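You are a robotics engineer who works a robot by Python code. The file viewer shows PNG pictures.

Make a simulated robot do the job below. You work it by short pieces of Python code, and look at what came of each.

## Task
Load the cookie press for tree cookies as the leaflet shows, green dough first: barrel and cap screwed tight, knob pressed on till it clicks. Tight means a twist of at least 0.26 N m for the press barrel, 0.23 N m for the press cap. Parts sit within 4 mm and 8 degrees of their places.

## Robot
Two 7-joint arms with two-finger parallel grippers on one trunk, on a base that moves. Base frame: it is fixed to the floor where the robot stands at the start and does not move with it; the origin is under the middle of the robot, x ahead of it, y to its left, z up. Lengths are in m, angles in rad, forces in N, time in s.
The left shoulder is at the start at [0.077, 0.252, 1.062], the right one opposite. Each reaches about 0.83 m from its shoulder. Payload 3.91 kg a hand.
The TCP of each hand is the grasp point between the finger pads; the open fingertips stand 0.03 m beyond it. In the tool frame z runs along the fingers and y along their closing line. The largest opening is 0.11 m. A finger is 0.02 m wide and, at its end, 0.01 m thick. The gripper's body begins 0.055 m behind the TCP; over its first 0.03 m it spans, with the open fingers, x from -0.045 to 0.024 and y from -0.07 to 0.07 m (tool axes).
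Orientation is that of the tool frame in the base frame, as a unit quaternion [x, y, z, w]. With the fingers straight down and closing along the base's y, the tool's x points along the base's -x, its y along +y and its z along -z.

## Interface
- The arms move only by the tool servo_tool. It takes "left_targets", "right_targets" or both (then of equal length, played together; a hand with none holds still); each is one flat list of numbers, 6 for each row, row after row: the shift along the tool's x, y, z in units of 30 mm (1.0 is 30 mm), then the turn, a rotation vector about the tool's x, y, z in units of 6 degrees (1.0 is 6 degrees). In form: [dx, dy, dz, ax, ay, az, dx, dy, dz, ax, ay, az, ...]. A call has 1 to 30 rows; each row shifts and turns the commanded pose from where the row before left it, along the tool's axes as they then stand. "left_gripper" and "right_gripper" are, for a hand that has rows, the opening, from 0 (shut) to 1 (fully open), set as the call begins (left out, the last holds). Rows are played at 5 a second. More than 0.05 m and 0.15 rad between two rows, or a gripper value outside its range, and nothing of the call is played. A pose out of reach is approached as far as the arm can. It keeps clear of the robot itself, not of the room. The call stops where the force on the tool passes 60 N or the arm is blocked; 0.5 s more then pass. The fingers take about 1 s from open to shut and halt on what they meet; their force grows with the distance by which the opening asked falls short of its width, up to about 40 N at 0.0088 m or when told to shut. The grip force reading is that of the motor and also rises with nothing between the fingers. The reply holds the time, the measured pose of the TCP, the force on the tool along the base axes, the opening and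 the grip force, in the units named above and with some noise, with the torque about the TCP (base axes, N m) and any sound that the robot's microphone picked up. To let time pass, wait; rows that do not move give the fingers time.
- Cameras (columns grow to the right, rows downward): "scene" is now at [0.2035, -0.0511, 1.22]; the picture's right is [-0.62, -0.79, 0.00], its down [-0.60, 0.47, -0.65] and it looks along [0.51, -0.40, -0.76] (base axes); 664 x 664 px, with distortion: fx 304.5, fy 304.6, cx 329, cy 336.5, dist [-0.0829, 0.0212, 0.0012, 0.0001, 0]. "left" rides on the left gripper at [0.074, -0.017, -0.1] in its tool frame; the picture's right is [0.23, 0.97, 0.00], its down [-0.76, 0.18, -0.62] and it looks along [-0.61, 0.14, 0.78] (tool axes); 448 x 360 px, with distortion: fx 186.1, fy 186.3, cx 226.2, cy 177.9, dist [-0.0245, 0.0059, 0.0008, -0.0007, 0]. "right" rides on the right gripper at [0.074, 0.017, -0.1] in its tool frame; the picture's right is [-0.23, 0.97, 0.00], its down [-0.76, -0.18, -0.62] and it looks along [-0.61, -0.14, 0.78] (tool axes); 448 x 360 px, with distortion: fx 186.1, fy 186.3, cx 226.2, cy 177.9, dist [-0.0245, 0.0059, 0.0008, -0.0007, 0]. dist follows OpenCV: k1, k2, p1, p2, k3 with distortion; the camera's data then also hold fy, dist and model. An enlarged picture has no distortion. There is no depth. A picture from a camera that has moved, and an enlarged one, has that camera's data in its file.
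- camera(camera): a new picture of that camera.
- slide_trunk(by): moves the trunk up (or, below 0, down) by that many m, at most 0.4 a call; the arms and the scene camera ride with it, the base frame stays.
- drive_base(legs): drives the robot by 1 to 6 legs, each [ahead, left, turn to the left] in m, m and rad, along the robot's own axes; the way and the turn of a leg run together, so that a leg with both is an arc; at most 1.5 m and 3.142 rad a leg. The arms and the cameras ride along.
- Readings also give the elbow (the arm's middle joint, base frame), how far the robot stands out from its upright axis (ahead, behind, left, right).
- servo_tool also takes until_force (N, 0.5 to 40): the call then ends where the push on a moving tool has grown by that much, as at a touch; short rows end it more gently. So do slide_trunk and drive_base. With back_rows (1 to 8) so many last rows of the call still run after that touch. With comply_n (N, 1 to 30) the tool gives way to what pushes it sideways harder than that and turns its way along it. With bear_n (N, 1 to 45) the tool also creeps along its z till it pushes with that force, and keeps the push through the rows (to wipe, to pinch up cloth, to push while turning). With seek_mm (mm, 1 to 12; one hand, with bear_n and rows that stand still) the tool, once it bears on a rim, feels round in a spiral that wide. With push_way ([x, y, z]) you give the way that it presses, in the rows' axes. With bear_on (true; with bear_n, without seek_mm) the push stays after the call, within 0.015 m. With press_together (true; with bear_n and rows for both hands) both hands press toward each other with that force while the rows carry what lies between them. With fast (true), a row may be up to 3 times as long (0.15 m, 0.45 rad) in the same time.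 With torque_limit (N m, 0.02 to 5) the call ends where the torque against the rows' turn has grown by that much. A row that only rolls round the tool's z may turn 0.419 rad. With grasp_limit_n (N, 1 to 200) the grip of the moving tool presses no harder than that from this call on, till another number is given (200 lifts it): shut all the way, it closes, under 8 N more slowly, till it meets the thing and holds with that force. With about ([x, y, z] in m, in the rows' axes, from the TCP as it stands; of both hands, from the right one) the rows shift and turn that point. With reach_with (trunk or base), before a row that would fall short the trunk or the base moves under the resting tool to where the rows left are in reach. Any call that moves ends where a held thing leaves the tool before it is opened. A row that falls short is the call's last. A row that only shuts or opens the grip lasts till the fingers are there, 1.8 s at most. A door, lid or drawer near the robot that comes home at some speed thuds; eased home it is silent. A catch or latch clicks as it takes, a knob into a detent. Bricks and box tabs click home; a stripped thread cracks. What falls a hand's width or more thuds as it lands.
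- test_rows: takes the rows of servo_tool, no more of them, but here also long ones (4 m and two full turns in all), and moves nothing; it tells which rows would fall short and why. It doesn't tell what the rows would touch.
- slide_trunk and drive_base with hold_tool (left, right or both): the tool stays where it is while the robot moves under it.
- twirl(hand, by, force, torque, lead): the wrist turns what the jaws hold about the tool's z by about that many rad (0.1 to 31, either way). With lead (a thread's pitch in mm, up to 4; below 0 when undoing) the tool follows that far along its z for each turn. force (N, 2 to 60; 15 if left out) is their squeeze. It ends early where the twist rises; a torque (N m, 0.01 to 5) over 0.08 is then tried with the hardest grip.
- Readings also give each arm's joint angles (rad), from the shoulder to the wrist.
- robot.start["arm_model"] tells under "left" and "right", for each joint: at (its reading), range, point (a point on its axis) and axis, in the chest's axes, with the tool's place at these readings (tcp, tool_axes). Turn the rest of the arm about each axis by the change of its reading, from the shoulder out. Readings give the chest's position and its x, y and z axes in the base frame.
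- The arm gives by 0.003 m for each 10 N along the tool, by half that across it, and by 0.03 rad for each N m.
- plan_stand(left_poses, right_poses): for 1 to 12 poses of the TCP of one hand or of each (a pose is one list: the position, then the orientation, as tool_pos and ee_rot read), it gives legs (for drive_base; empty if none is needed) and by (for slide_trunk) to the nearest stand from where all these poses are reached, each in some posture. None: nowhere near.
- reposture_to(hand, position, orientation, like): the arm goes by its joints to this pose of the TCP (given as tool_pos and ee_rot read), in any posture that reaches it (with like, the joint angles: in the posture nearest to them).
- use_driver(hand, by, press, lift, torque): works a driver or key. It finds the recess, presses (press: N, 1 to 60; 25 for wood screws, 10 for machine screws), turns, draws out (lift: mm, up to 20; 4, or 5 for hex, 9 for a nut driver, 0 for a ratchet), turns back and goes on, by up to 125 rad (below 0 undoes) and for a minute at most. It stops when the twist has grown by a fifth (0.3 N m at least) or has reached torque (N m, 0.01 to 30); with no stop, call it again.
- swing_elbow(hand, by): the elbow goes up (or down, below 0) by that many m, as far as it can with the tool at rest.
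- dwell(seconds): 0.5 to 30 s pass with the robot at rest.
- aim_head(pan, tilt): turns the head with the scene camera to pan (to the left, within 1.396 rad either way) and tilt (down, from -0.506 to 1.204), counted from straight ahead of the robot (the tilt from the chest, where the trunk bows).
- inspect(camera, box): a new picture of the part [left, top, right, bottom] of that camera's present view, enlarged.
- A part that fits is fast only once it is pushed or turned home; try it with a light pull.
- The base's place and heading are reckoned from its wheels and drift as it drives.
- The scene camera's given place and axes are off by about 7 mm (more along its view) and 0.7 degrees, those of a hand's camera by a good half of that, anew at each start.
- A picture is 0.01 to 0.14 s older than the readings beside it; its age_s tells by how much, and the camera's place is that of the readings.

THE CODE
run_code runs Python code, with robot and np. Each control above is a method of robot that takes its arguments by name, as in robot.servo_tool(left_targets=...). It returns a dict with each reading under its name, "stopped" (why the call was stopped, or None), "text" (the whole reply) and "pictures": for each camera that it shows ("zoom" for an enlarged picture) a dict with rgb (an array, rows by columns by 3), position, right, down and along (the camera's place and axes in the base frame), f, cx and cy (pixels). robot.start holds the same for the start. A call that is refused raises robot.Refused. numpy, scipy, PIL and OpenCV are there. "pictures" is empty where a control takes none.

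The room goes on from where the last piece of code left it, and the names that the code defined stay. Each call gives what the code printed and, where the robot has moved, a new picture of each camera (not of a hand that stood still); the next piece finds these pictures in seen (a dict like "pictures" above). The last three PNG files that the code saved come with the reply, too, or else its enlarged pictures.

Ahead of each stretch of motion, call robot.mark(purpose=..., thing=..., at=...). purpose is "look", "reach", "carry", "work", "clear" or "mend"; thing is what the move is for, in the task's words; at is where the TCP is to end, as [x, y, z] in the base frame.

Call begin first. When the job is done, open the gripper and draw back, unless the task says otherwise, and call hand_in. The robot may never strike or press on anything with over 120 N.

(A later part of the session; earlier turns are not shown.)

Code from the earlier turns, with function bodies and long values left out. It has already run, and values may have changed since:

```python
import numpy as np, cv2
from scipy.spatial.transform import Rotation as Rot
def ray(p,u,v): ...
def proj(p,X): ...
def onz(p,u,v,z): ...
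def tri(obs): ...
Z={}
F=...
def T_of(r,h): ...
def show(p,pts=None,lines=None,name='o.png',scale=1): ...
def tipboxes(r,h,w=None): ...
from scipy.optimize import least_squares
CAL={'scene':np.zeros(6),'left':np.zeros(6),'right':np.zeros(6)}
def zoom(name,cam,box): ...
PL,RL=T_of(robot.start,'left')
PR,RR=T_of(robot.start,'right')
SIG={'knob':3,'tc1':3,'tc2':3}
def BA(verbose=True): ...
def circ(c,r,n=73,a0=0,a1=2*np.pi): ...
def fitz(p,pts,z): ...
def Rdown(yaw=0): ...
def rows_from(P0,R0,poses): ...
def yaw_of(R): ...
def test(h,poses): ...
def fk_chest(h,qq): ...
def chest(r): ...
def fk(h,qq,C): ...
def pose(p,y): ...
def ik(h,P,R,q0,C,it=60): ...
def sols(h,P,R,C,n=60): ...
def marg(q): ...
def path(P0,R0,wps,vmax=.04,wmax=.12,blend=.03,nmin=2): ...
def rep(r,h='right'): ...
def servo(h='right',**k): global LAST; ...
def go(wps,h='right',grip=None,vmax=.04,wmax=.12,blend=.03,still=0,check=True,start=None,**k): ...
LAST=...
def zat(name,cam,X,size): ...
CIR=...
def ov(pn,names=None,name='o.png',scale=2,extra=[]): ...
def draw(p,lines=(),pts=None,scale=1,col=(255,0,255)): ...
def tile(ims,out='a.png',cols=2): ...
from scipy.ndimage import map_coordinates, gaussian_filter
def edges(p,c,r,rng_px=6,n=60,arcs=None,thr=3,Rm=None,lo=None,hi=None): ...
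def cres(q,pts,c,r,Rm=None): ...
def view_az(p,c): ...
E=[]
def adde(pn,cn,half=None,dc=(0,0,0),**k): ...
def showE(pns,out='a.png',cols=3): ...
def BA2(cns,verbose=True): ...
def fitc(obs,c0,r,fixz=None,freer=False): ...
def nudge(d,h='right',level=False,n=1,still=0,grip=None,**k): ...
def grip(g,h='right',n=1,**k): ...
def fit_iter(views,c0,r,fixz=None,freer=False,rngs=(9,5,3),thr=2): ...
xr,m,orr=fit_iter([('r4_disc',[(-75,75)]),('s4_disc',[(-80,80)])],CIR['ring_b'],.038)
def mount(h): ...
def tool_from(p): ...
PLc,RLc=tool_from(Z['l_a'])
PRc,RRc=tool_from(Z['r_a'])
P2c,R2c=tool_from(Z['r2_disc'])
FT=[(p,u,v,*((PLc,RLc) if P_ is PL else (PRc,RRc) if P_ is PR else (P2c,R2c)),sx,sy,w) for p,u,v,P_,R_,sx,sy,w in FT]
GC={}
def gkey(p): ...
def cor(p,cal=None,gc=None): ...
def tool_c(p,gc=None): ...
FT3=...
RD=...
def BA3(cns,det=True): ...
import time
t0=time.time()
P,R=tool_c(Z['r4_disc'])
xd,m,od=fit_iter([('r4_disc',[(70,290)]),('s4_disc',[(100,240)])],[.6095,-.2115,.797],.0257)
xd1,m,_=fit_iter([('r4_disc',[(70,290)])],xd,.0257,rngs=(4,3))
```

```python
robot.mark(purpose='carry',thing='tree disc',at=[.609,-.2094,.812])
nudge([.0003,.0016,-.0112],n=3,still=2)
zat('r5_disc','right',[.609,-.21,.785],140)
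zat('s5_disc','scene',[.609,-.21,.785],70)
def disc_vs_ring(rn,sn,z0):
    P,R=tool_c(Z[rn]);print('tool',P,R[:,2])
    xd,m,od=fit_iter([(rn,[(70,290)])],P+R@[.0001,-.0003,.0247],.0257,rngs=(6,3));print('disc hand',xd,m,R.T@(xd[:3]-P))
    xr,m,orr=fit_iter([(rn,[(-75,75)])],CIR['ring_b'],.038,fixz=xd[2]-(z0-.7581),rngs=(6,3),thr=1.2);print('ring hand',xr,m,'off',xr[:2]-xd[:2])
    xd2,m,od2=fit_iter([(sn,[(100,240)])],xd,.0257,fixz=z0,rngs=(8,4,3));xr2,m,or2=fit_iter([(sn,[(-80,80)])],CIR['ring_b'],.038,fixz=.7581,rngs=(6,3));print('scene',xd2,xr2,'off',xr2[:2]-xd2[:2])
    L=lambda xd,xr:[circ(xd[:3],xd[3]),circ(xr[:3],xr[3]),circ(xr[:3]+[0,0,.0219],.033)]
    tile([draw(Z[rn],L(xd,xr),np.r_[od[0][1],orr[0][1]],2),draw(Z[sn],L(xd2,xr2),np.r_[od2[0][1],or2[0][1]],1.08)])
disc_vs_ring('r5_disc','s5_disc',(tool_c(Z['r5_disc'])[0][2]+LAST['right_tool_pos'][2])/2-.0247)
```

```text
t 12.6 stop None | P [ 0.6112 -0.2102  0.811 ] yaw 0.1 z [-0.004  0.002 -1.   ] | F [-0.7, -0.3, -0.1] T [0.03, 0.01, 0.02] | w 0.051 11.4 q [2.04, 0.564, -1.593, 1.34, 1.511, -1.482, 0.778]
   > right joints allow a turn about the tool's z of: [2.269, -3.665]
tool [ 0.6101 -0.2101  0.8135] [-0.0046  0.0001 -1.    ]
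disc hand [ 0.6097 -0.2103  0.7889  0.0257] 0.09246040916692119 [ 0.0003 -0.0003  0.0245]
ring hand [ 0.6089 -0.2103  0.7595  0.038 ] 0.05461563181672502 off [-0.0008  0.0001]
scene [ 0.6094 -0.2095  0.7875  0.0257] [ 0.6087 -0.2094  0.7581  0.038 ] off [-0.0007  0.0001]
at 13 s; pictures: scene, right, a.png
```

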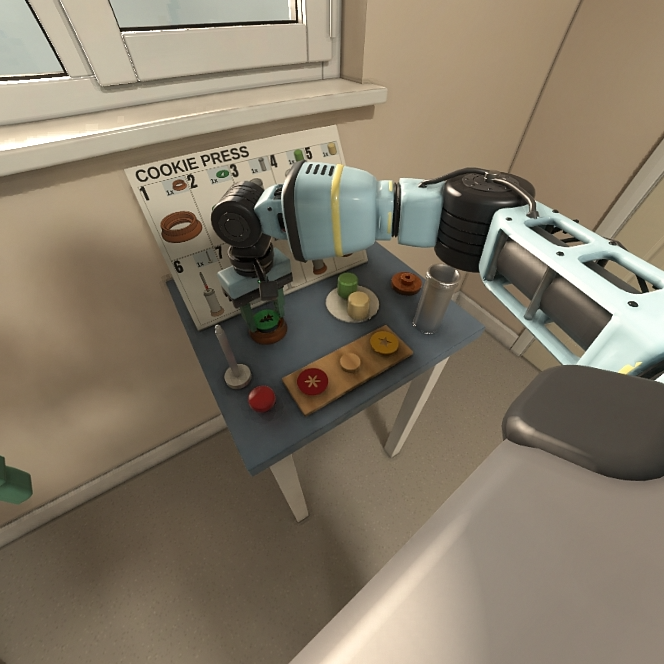

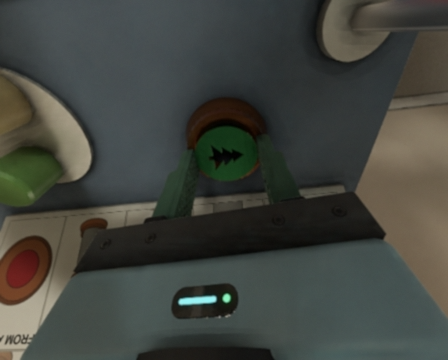

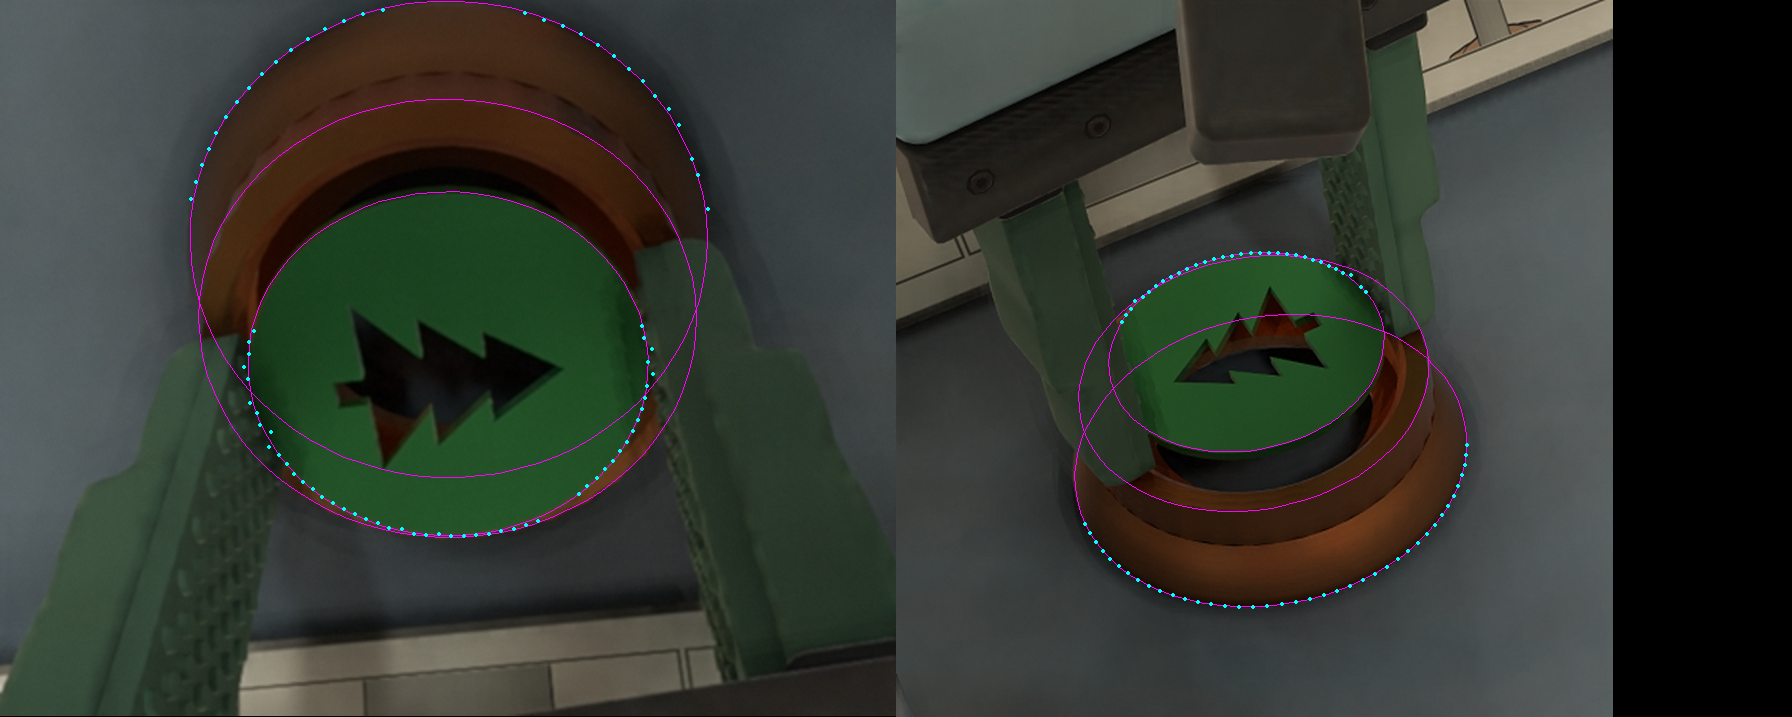

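```python
nudge([-.0007,0,-.001],still=1)
robot.mark(purpose='clear',thing='tree disc',at=[.609,-.2094,.811])
grip(.54)
zat('r6_disc','right',[.609,-.21,.775],140)
zat('s6_disc','scene',[.609,-.21,.78],70)
```

```text
t 13.1 stop None | P [ 0.6102 -0.2105  0.8129] yaw 0.1 z [-0.004  0.002 -1.   ] | F [-0.3, 0.6, 0.2] T [-0.02, -0.01, 0.02] | w 0.051 11.1 q [2.04, 0.564, -1.593, 1.346, 1.511, -1.482, 0.782]
   > right joints allow a turn about the tool's z of: [2.269, -3.665]
t 13.7 stop None | P [ 0.61   -0.2105  0.8129] yaw 0.1 z [-0.002 -0.    -1.   ] | F [-1.2, 0.7, 2.4] T [-0.11, -0.01, -0.02] | w 0.0597 0.0 q [2.04, 0.564, -1.593, 1.346, 1.51, -1.482, 0.784]
   > right joints allow a turn about the tool's z of: [2.269, -3.665]
at 14 s; pictures: scene, right, 094_zoom.png, 096_zoom.png
```

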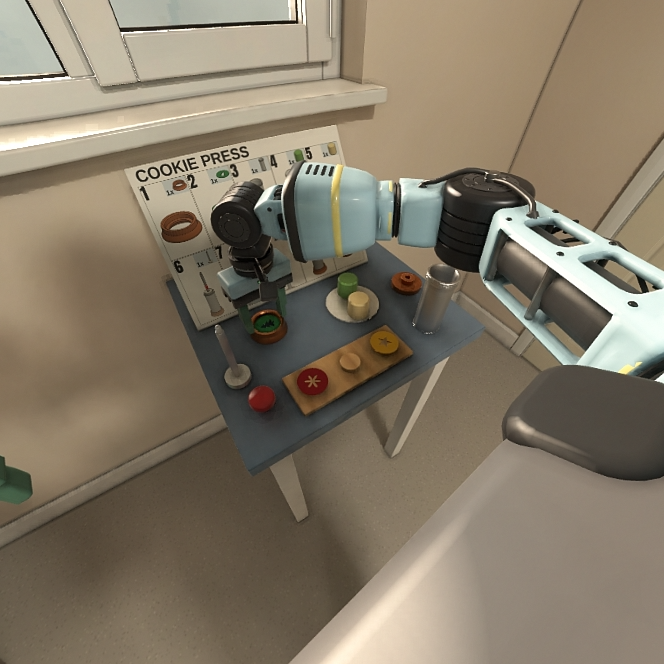

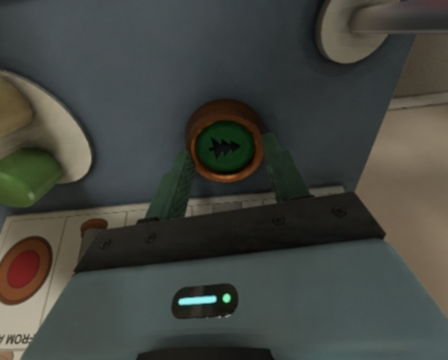

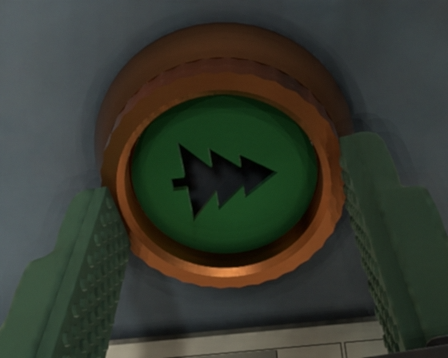

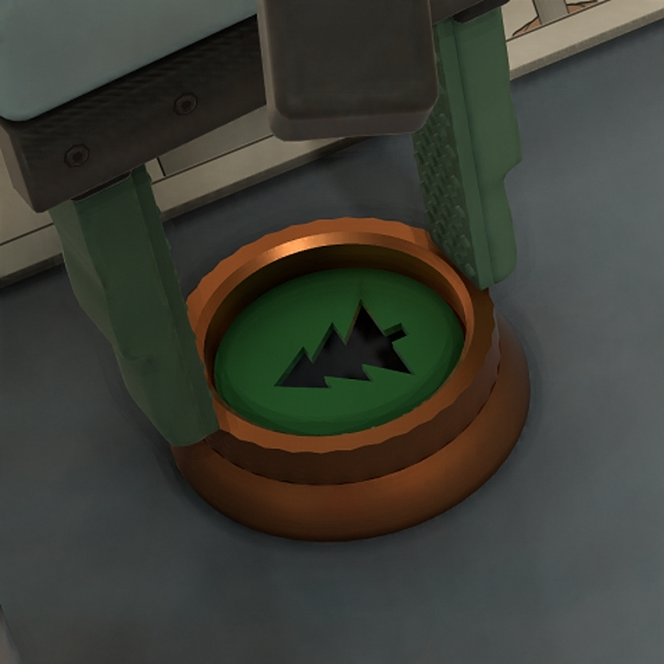

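```python
xr,m,_=fit_iter([('s6_disc',[(-80,80)])],CIR['ring_b'],.038,fixz=.7581,rngs=(12,6,3));print('ring',xr,m)
RING=xr[:2].copy()
print('disc top z:',[(z,fitz(Z['s6_disc'],[(216,365),(232,318),(280,283),(340,268),(400,274),(445,296),(462,322)],z)[0]) for z in(.770,.771,.772,.773)])
BAR=np.array([.4245,-.4665])
robot.mark(purpose='reach',thing='press barrel',at=[*BAR,.925])
P,R=T_of(LAST,'right')
go([([P[0],P[1],.85],8),([.55,-.29,.955],50),([*BAR,.955],110),([*BAR,.925],120)],grip=None,wmax=.125,blend=.04,still=1)
zat('r7_bar','right',[*BAR,.86],170)
zat('s7_bar','scene',[*BAR,.85],110)
zat('s7_ring','scene',[*RING,.77],60)
```

```text
ring [ 0.6089 -0.2098  0.7581  0.038 ] 0.01627595474058915
disc top z: [(0.77, array([ 0.6105, -0.2107,  0.77  ])), (0.771, array([ 0.6096, -0.2104,  0.771 ])), (0.772, array([ 0.6088, -0.21  ,  0.772 ])), (0.773, array([ 0.6079, -0.2097,  0.773 ]))]
t 18.0 stop None | P [ 0.425  -0.4644  0.9224] yaw 120.1 z [-0.0027 -0.0007 -1.    ] | F [-0.1, -0.8, -0.3] T [0.01, -0.02, 0.0] | w 0.0597 0.0 q [2.126, 1.466, -1.414, 1.946, 1.625, -1.712, -1.613]
   > right joints allow a turn about the tool's z of: [4.538, -1.396]
at 18 s; pictures: scene, right, 101_zoom.png, 103_zoom.png, 105_zoom.png
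```

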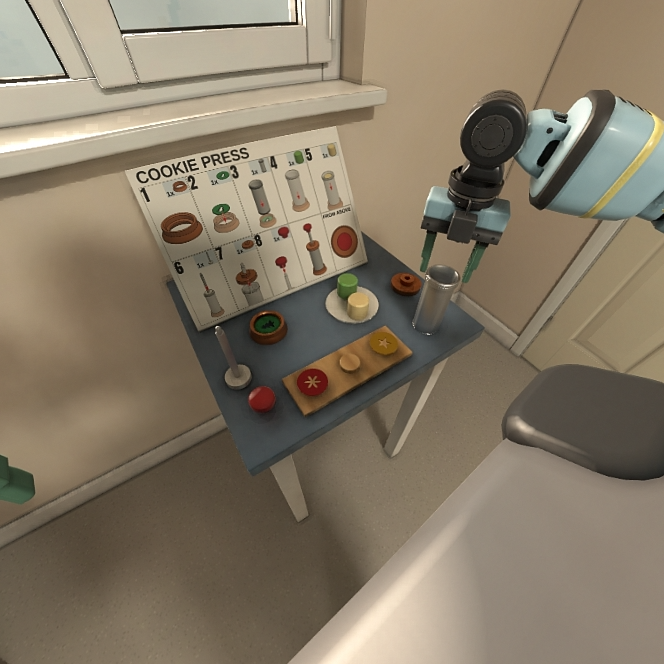

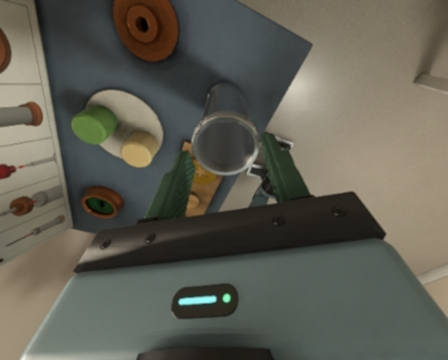

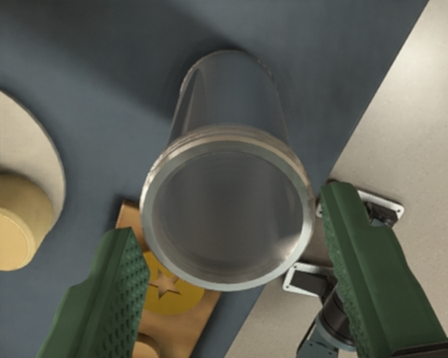

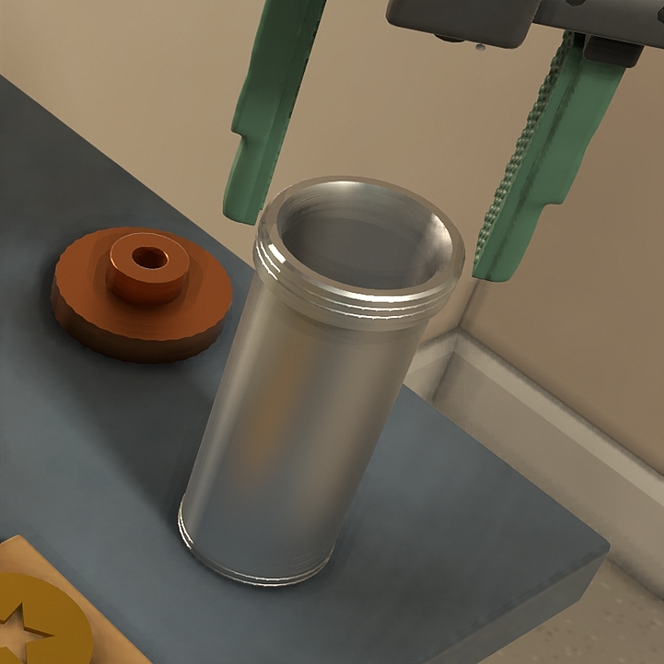

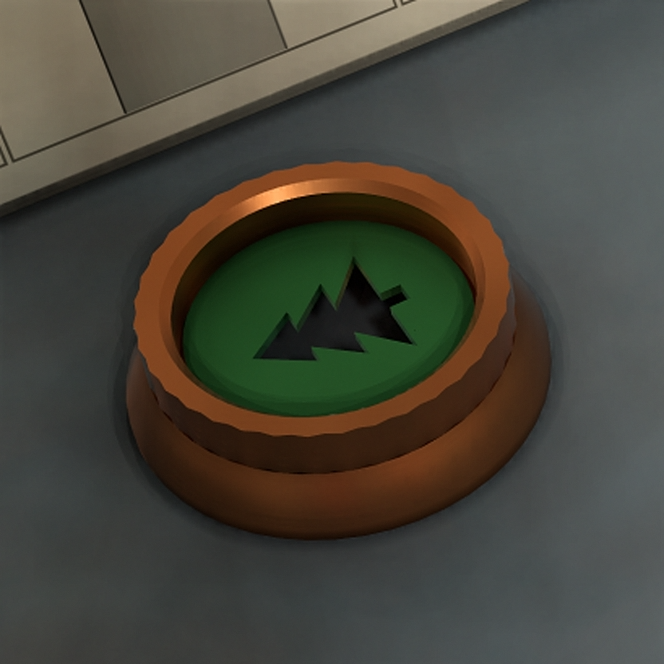

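```python
zat('r7_dough','right',[.56,-.385,.79],120);zat('r7_cap','right',[.532,-.524,.775],100)
P,R=tool_c(Z['r7_bar']);print(P,LAST['right_tool_pos'])
xb,m,ob=fit_iter([('r7_bar',[(80,280)]),('s7_bar',[(90,270)])],[*BAR,.8872],.029,freer=True,rngs=(8,4,3));print('bar top',xb,m,'tool',R.T@(xb[:3]-P))
xbb,m,obb=fit_iter([('r7_bar',[(-70,70)]),('s7_bar',[(-70,70)])],[*BAR,.7585],.0262,freer=True,fixz=.759,rngs=(5,3));print('bar bot',xbb,m)
L=[circ(xb[:3],xb[3]),circ(xbb[:3],xbb[3])]
tile([draw(Z['r7_bar'],L,np.r_[ob[0][1],obb[0][1]],2),draw(Z['s7_bar'],L,np.r_[ob[1][1],obb[1][1]],1.08)])
xg,m,og=fit_iter([('r7_dough',[(90,270)]),('s_dough',[(90,270)]),('r1_dough',[(90,270)])],[.589,-.397,.804],.0205,freer=True,rngs=(8,4,3));print('green',xg,m)
xy,m,oy=fit_iter([('r7_dough',[(90,270)]),('s_dough',[(90,270)]),('r1_dough',[(90,270)])],[.5297,-.3745,.804],.0205,freer=True,rngs=(8,4,3));print('pale',xy,m)
xc,m,oc=fit_iter([('r7_cap',[(90,270)]),('s7_bar',[(90,270)]),('r1_bar',[(90,270)])],[.532,-.5238,.7705],.034,freer=True,rngs=(8,4,3));print('cap',xc,m)
L=[circ(x[:3],x[3]) for x in(xg,xy,xc)]+[circ([*xc[:2],.7825],.0155)]
tile([draw(Z['r7_dough'],L,np.r_[og[0][1],oy[0][1]],1.48),draw(Z['s_dough'],L,np.r_[og[1][1],oy[1][1]]),draw(Z['r7_cap'],L,oc[0][1],1.48),draw(Z['s7_bar'],L,oc[1][1])],'b.png')
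```

```text
[ 0.4216 -0.4637  0.9227] [0.425, -0.4644, 0.9224]
bar top [ 0.4237 -0.4658  0.8898  0.0281] 0.18485586191201558 tool [ 0.0029 -0.0008  0.033 ]
bar bot [ 0.4243 -0.4664  0.759   0.0245] 0.2084179694444692
green [ 0.5871 -0.395   0.8056  0.0208] 0.1732032350227977
pale [ 0.5278 -0.3732  0.8046  0.0218] 0.12380588641012864
cap [ 0.5302 -0.5215  0.7734  0.033 ] 0.17585930033554012
at 18 s; pictures: a.png, b.png
```

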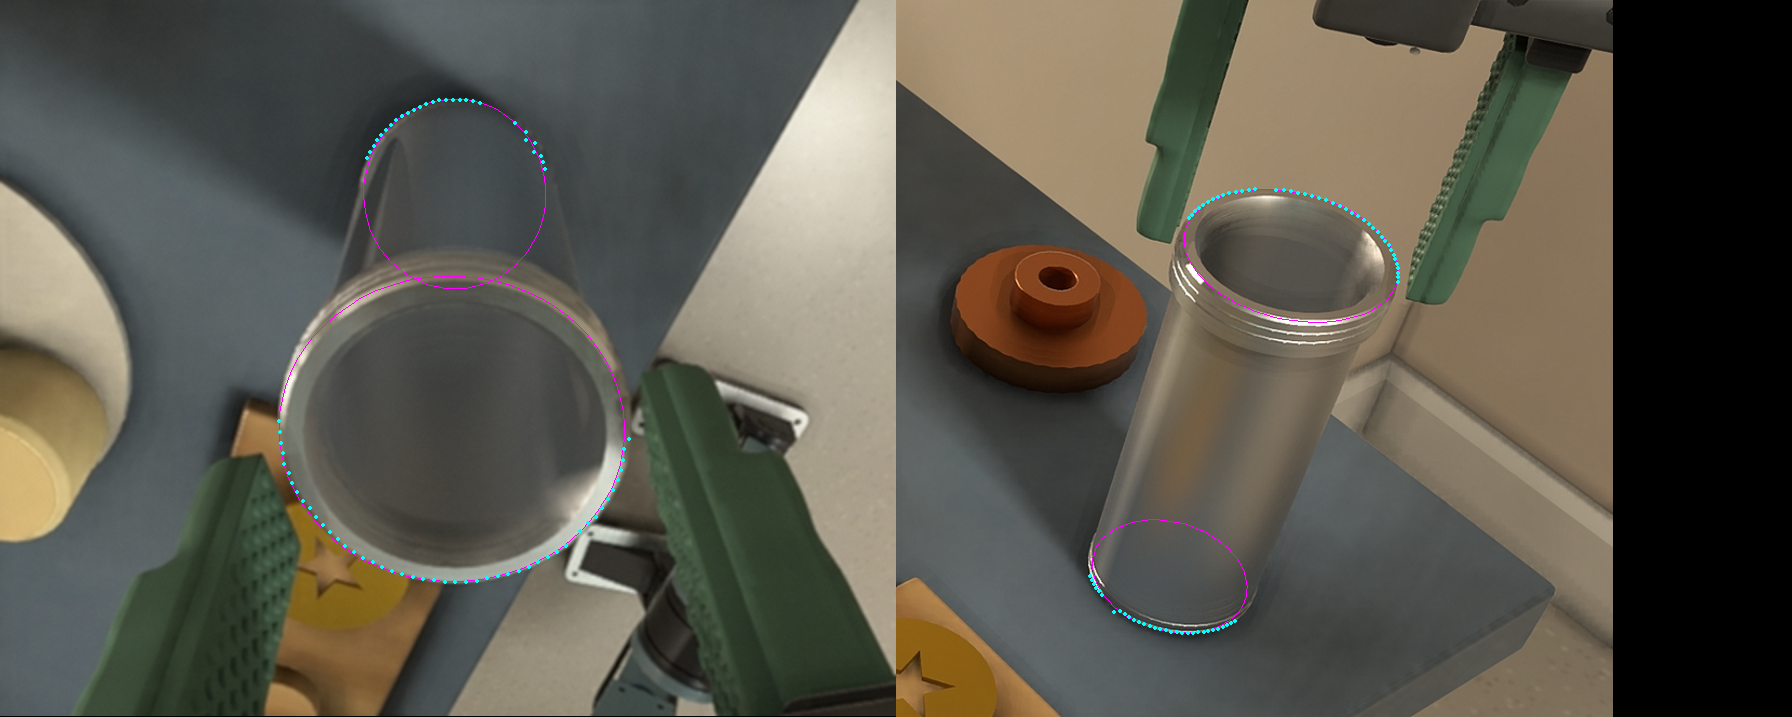

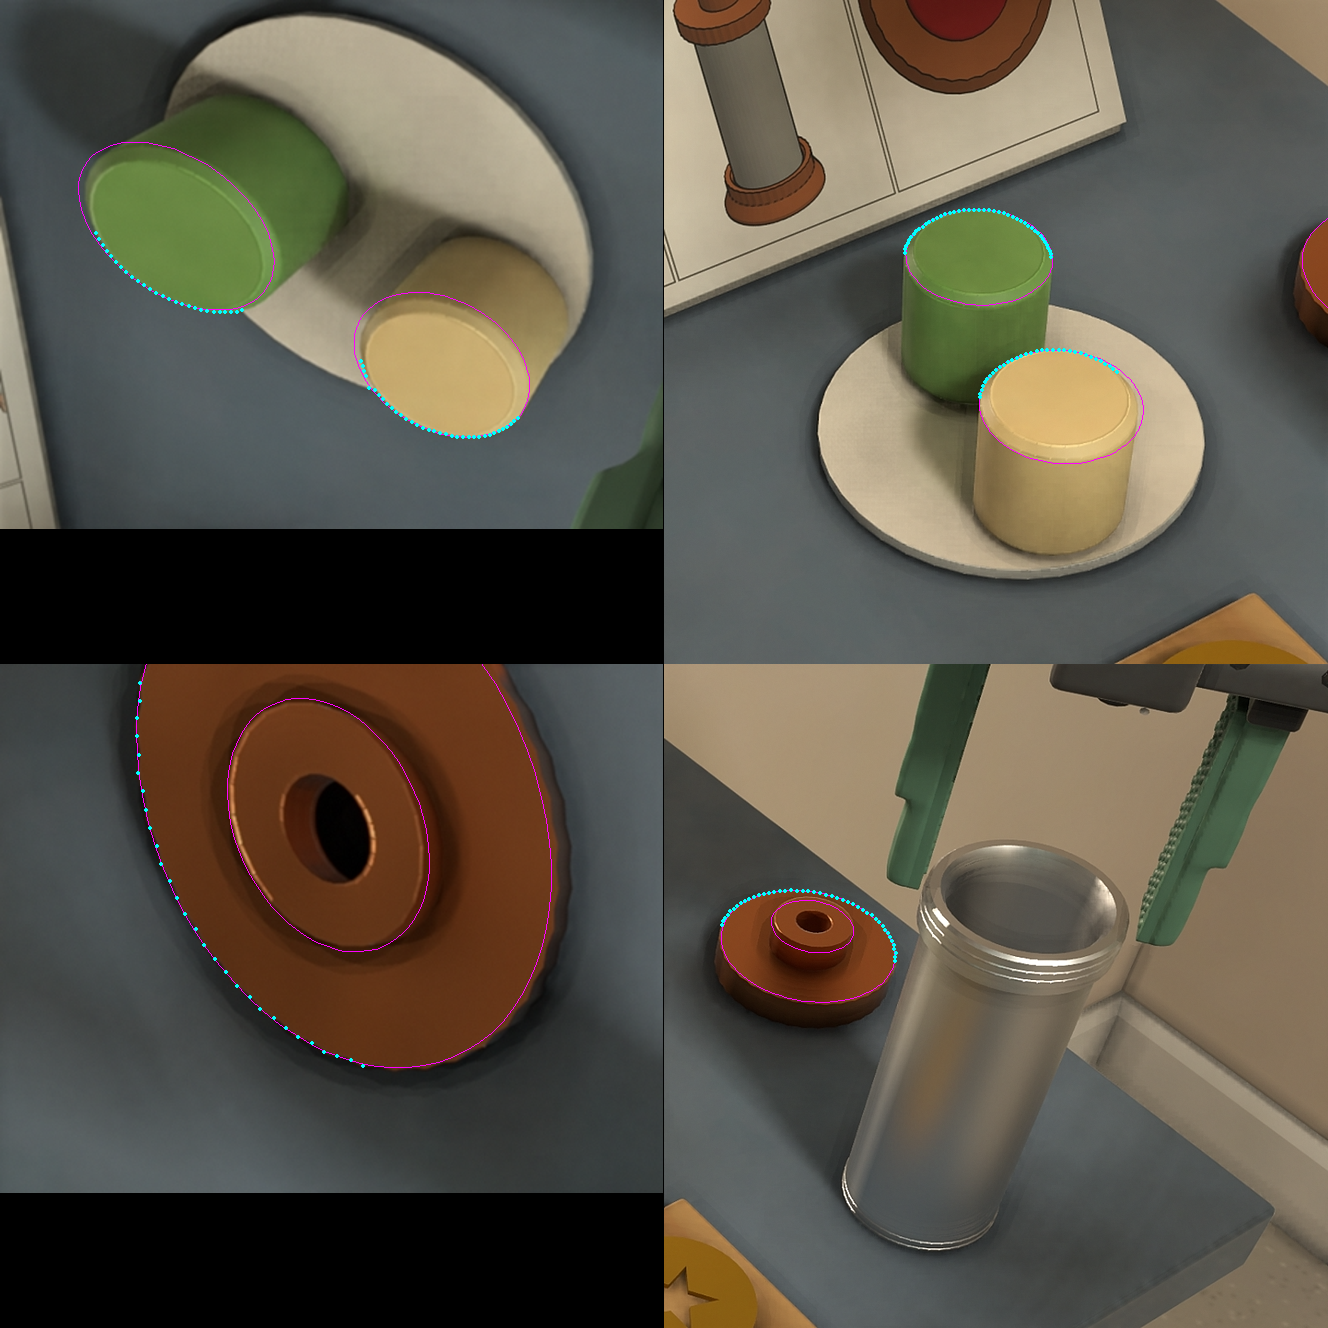

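```python
def trows(lst): # rows in m and degrees, tool axes
    return [float(v) for r in lst for v in (list(np.array(r[:3])/.03)+list(np.array(r[3:] if len(r)>3 else [0,0,0])/6))]
robot.mark(purpose='reach',thing='press barrel',at=[*BAR,.883])
servo(right_targets=trows([[.0015,0,0],[.0012,-.0003,.002],[0,0,.016],[0,0,.015],[0,0,.007],[0,0,0]]),right_gripper=.68)
zat('r8_bar','right',[*BAR,.885],170);zat('s8_bar','scene',[*BAR,.87],100)
P,R=tool_c(Z['r8_bar']);print(P,R[:,2])
for rr in(.028,.0285,.029):
    xb,m,ob=fit_iter([('r8_bar',[(110,250)])],P+R@[0,0,-.005],rr,fixz=P[2]+.0055,rngs=(8,4,3));print('bar top',xb,m,'tool',R.T@(xb[:3]-P))
tile([draw(Z['r8_bar'],[circ(xb[:3],xb[3]),circ(P+R@[0,0,-.0055],.0236)],ob[0][1],2),draw(Z['s8_bar'],tipboxes(LAST,'right')+[circ([*BAR,.888],.0285)],None,1.08)])
```

```text
t 19.3 stop None | P [ 0.4256 -0.4679  0.8829] yaw 120.1 z [-0.0027 -0.0007 -1.    ] | F [0.7, -0.7, -0.2] T [0.01, -0.01, -0.01] | w 0.0749 0.0 q [2.047, 1.475, -1.449, 1.946, 1.576, -1.609, -1.625]
   > right joints allow a turn about the tool's z of: [4.538, -1.396]
[ 0.423  -0.467   0.8832] [-0.0027 -0.0018 -1.    ]
bar top [ 0.4232 -0.4664  0.8887  0.028 ] 0.06700441886123808 tool [-0.0005 -0.0005 -0.0055]
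bar top [ 0.4234 -0.467   0.8887  0.0285] 0.04587409771878706 tool [ 0.0001 -0.0003 -0.0055]
bar top [ 0.4235 -0.4675  0.8887  0.029 ] 0.08366366369842328 tool [ 0.0007 -0.0001 -0.0055]
at 19 s; pictures: scene, right, a.png
```

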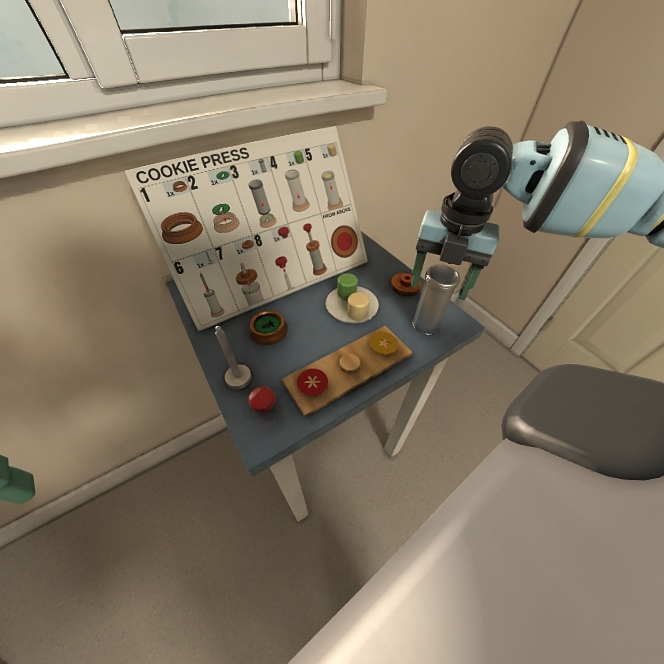

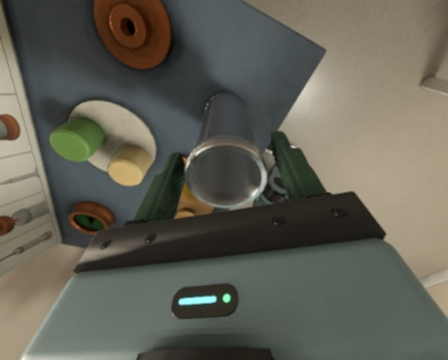

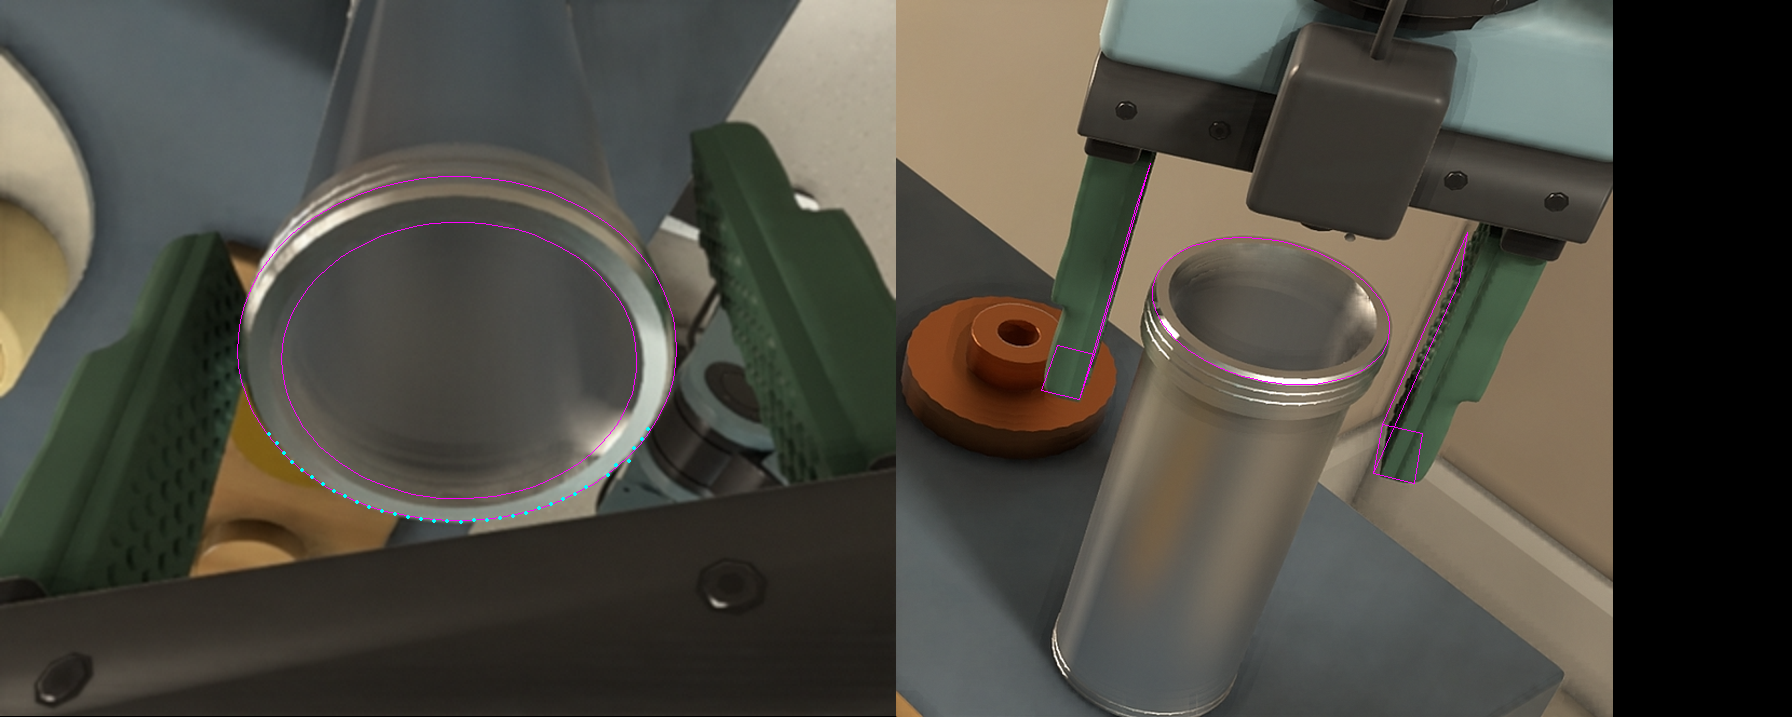

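```python
grip(0,grasp_limit_n=200)
Pg=np.array([.4243,-.4672,.883])
robot.mark(purpose='carry',thing='press barrel',at=[*RING,.914])
def est():
    p=robot.camera(camera='right')['pictures']['right'];p['cam']='right'
    P1,R1=tool_from(p);P2,R2=T_of(LAST,'right');P3,R3,_,_=fk('right',LAST['right_joint angles'],chest(LAST))
    print('est',P1,P2,P3)
    return (P1+P2+P3)/3,Rot.from_matrix([R1,R2]).mean().as_matrix()
P,R=est();Pg=P
go([([P[0],P[1],.955],120),([*RING,.955],120),([*RING,.914],120)],start=(P,R),vmax=.035,still=2)
zat('r9','right',[*RING,.78],90);zat('s9','scene',[*RING,.785],70);zat('s9b','scene',[*RING,.85],130)
```

```text
t 20.3 stop None | P [ 0.4258 -0.4678  0.883 ] yaw 120.1 z [-0.0027 -0.0007 -1.    ] | F [-0.1, 0.2, -0.2] T [0.01, -0.04, -0.01] | w 0.0569 39.4 q [2.047, 1.475, -1.449, 1.946, 1.576, -1.609, -1.625]
   > right joints allow a turn about the tool's z of: [4.538, -1.396]
est [ 0.4233 -0.4669  0.8833] [ 0.4258 -0.4678  0.883 ] [ 0.4256 -0.4678  0.8833]
t 23.6 stop None | P [ 0.6106 -0.2102  0.9145] yaw 120.1 z [ 0.0037  0.0025 -1.    ] | F [-0.4, -0.1, -1.4] T [0.03, 0.03, 0.03] | w 0.0569 39.4 q [2.18, 0.574, -1.504, 1.363, 1.59, -1.66, -1.306]
   > right joints allow a turn about the tool's z of: [4.189, -1.571]
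at 24 s; pictures: scene, right, 122_zoom.png, 124_zoom.png, 126_zoom.png
```

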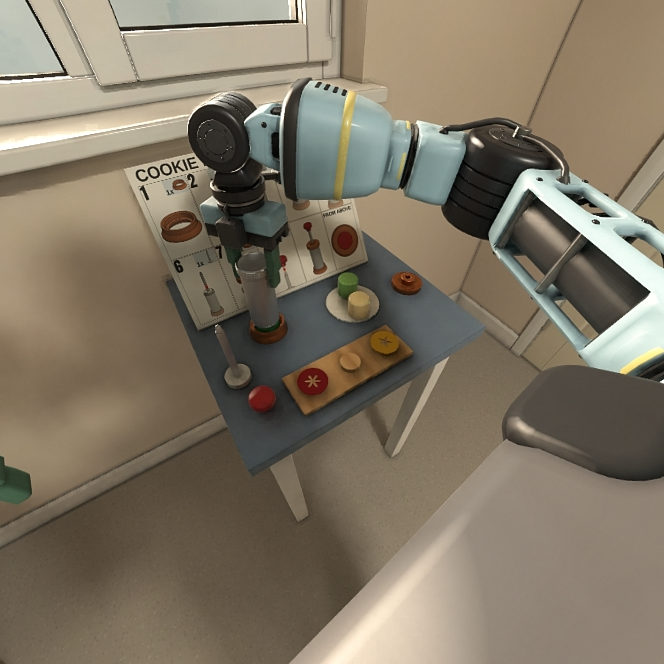

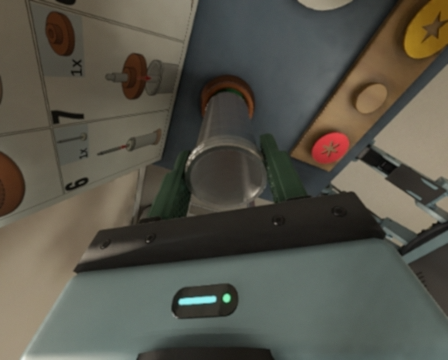

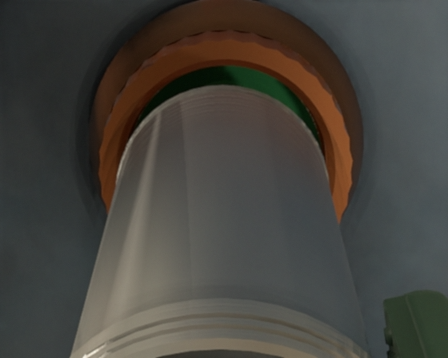

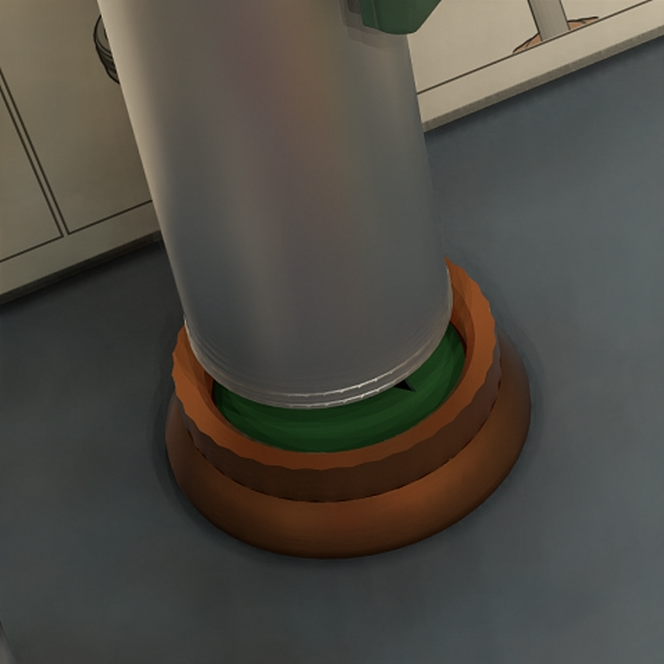

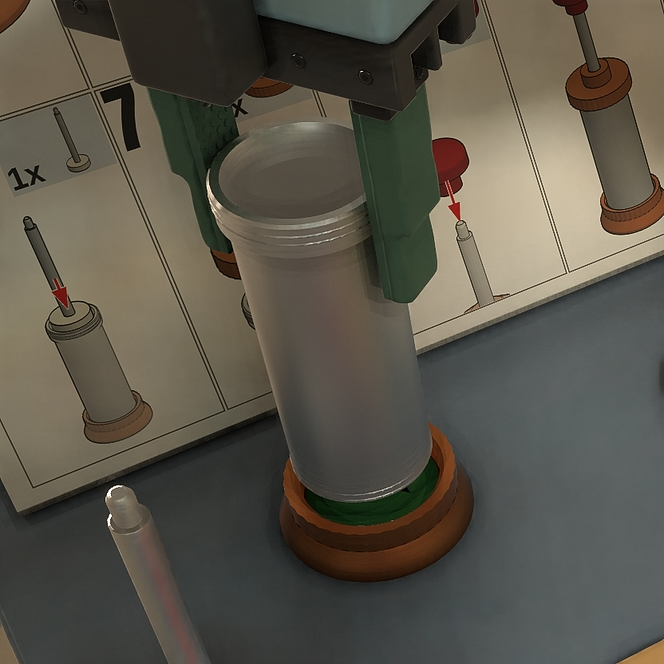

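```python
def sil_pts(p,c,r,z0,z1,n=15,rng_px=8,thr=1.0,sides=(1,-1)):
    q=cor(p);img=gaussian_filter(p['rgb'].astype(float),(1,1,0));H,W=img.shape[:2]
    d=q['position'][:2]-np.array(c[:2]);D=np.linalg.norm(d);az=np.arctan2(d[1],d[0]);out=[]
    for sd in sides:
        a=az+sd*np.arccos(r/D);u=np.array([np.cos(a),np.sin(a),0])
        for z in np.linspace(z0,z1,n):
            X=np.array([c[0],c[1],z])+r*u;A=proj(q,X)[0];T=proj(q,X+[0,0,.001])[0]-A;N=np.array([T[1],-T[0]])/np.linalg.norm(T)
            s=np.arange(-rng_px,rng_px+.01,.25);Pp=A+s[:,None]*N
            if Pp.min()<1 or Pp[:,0].max()>W-2 or Pp[:,1].max()>H-2: continue
            v=np.stack([map_coordinates(img[...,k],[Pp[:,1],Pp[:,0]],order=3,prefilter=False) for k in range(3)],1)
            g=np.linalg.norm(np.gradient(v,.25,axis=0),axis=1);i=g.argmax()
            if g[i]>thr and 0<i<len(s)-1: out.append((sd,z,*Pp[i]))
    return np.array(out)
def lateral(p,c,sp):
    """for each side: signed horizontal distance of the silhouette rays from c, along the view's left normal"""
    q=cor(p);res={}
    for sd in(1,-1):
        v=[]
        for _,z,u,w in sp[sp[:,0]==sd]:
            o,d=ray(q,u,w);h=d[:2]/np.linalg.norm(d[:2]);n=np.array([-h[1],h[0]]);v.append((z,(o[:2]-c[:2])@n))
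        res[sd]=np.array(v)
    h=np.array(c[:2])-q['position'][:2];h/=np.linalg.norm(h)
    return res,np.array([-h[1],h[0]])
def axis_off(views,c,r,z0,z1,cs=None,**k):
    A=[];b=[];sps=[]
    for i,pn in enumerate(views):
        cc=np.array(c if cs is None else cs[i])[:2]
        sp=sil_pts(Z[pn],c,r,z0,z1,**k);res,n=lateral(Z[pn],cc,sp);m1,m2=np.median(res[1][:,1]),np.median(res[-1][:,1])
        print(pn,'n',n,'lat %.2f rad %.2f'%((m1+m2)/2e-3,abs(m1-m2)/2e-3),'sd %.2f %.2f'%(res[1][:,1].std()*1e3,res[-1][:,1].std()*1e3));A.append(n);b.append((m1+m2)/2);sps.append(sp[:,2:])
    return (np.linalg.solve(A,b) if len(A)==2 else None),sps
xs,m,os_=fit_iter([('s9',[(-85,85)])],[*RING,.7581],.038,fixz=.7581,rngs=(6,3));print('ring scene',xs,m)
xh,m,oh=fit_iter([('r9',[(-80,80)])],[*RING,.7581],.038,fixz=.7581,rngs=(12,6,3),thr=1);print('ring hand',xh,m)
off,sps=axis_off(['s9','r9'],RING,.026,.797,.82,cs=[xs,xh],rng_px=12);print('barrel-ring',off)
tile([draw(Z['r9'],[circ(xh[:3],.038),circ([*xh[:2],.78],.0328),circ([*(xh[:2]+off),.7895],.0255)],np.r_[oh[0][1],sps[1]],2),draw(Z['s9'],[circ(xs[:3],.038),circ([*xs[:2],.78],.0328),circ([*(xs[:2]+off),.7895],.0255)],np.r_[os_[0][1],sps[0]],1.08)])
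```

```text
ring scene [ 0.6088 -0.2099  0.7581  0.038 ] 0.001838389984743264
ring hand [ 0.6083 -0.2107  0.7581  0.038 ] 0.05687206134199472
s9 n [0.3666 0.9304] lat 1.01 rad 26.12 sd 0.70 0.18
r9 n [-0.9597 -0.2811] lat -0.54 rad 26.08 sd 0.22 0.37
barrel-ring [0.0003 0.001 ]
at 24 s; pictures: a.png
```

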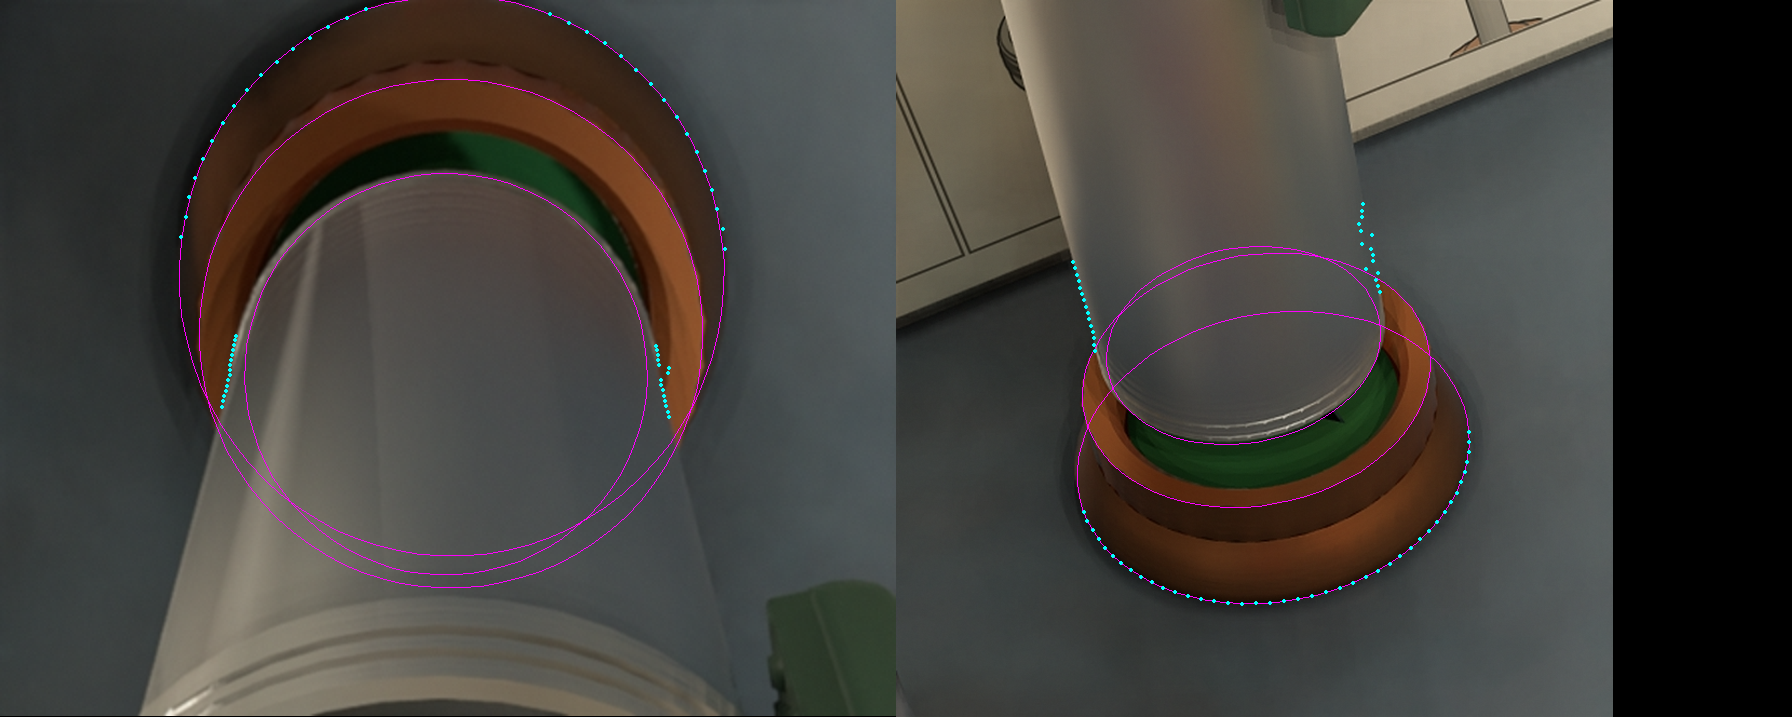

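```python
def wrows(steps,R=None):
    """steps: world shift (m) and optional world rotvec per row"""
    R=T_of(LAST,'right')[1] if R is None else R;out=[]
    for s in steps:
        d=np.array(s[:3],float);w=np.array(s[3:],float) if len(s)>3 else np.zeros(3)
        out+=list(R.T@d/.03)+list(R.T@w/np.radians(6));R=Rot.from_rotvec(w).as_matrix()@R
    return [float(x) for x in out]
def lev(tx,ty): # world rotvec that removes a tilt (tx,ty) of the tool's z
    return np.cross([tx,ty,-1],[0,0,-1])
print(lev(.003,.003))
robot.mark(purpose='carry',thing='press barrel',at=[*RING,.901])
servo(right_targets=wrows([[0,-.0008,-.003,*lev(.003,.003)]]+[[0,0,-.003]]*2+[[0,0,-.002]]*6),until_force=5)
P,R=est()
zat('r10','right',[*RING,.78],100);zat('s10','scene',[*RING,.785],70)
```

```text
[-0.003  0.003  0.   ]
t 25.5 stop stopped in row 7 (right hand): the force on the tool changed by as much as was asked; the commanded pose now lies on the row's line, as far along as the tool got | P [ 0.6107 -0.2117  0.9017] yaw 119.8 z [-0.0017  0.001  -1.    ] | F [-0.1, 0.2, 0.8] T [0.04, 0.06, 0.02] | w 0.0569 39.9 q [2.159, 0.574, -1.506, 1.363, 1.576, -1.649, -1.302]
   > right joints allow a turn about the tool's z of: [4.189, -1.571]
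   > stopped in row 7 (right hand): the force on the tool changed by as much as was asked; the commanded pose now lies on the row's line, as far along as the tool got
est [ 0.6081 -0.2109  0.9045] [ 0.6107 -0.2117  0.9017] [ 0.6093 -0.2106  0.9036]
at 26 s; pictures: scene, right, 131_zoom.png, 133_zoom.png
```

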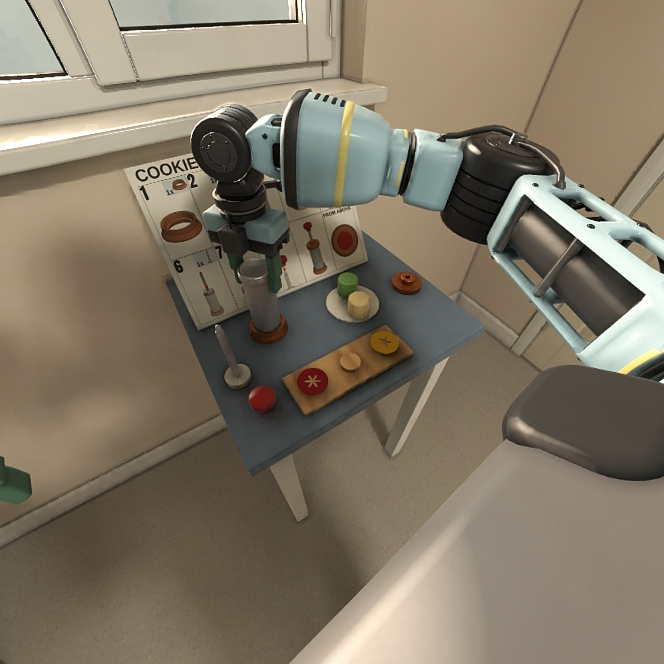

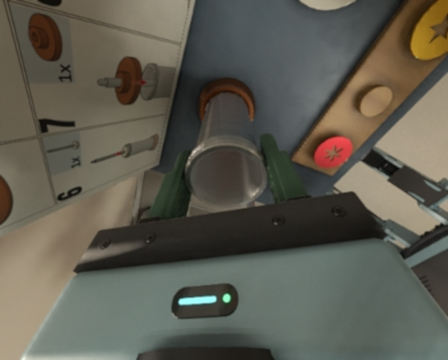

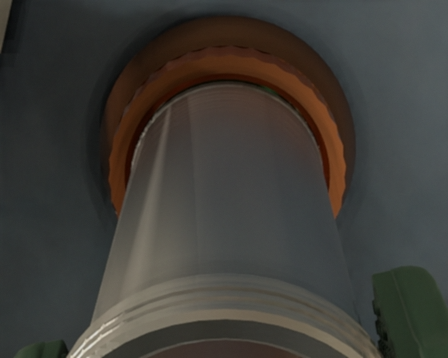

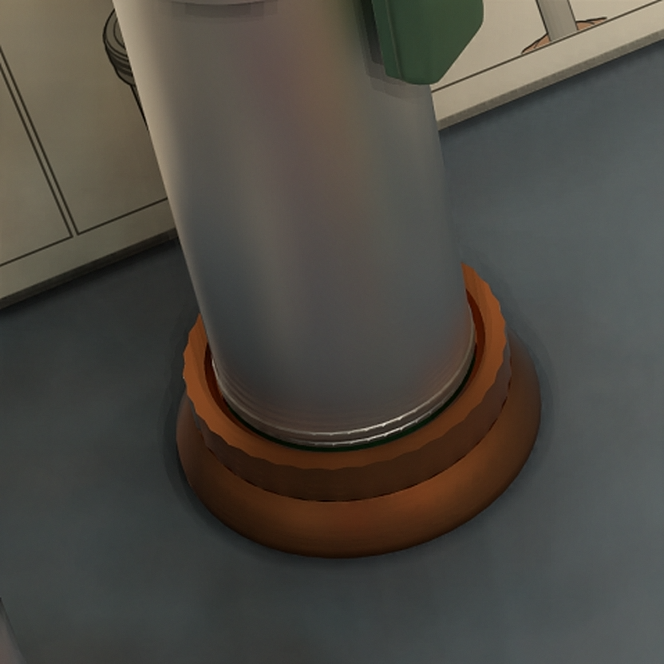

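```python
robot.mark(purpose='work',thing='press barrel',at=[*RING,.899])
def turn(degs,**k):
    r=servo(right_targets=trows([[0,0,0,0,0,d] for d in degs]),**k);return est()
turn([0,6]+[12]*9+[6],bear_n=16,torque_limit=.2)
zat('r11','right',[*RING,.78],100);zat('s11','scene',[*RING,.785],70)
```

```text
t 28.4 stop None | P [ 0.6082 -0.2093  0.9009] yaw 0.0 z [ 0.01    0.006  -0.9999] | F [-2.8, 0.2, 13.5] T [-0.18, -0.03, 0.06] | w 0.0569 39.6 q [2.086, 0.571, -1.391, 1.368, 1.496, -1.703, 0.787]
   > right joints allow a turn about the tool's z of: [2.269, -3.665]
est [ 0.6071 -0.2104  0.9031] [ 0.6082 -0.2093  0.9009] [ 0.6097 -0.2113  0.9024]
at 28 s; pictures: scene, right, 138_zoom.png, 140_zoom.png
```

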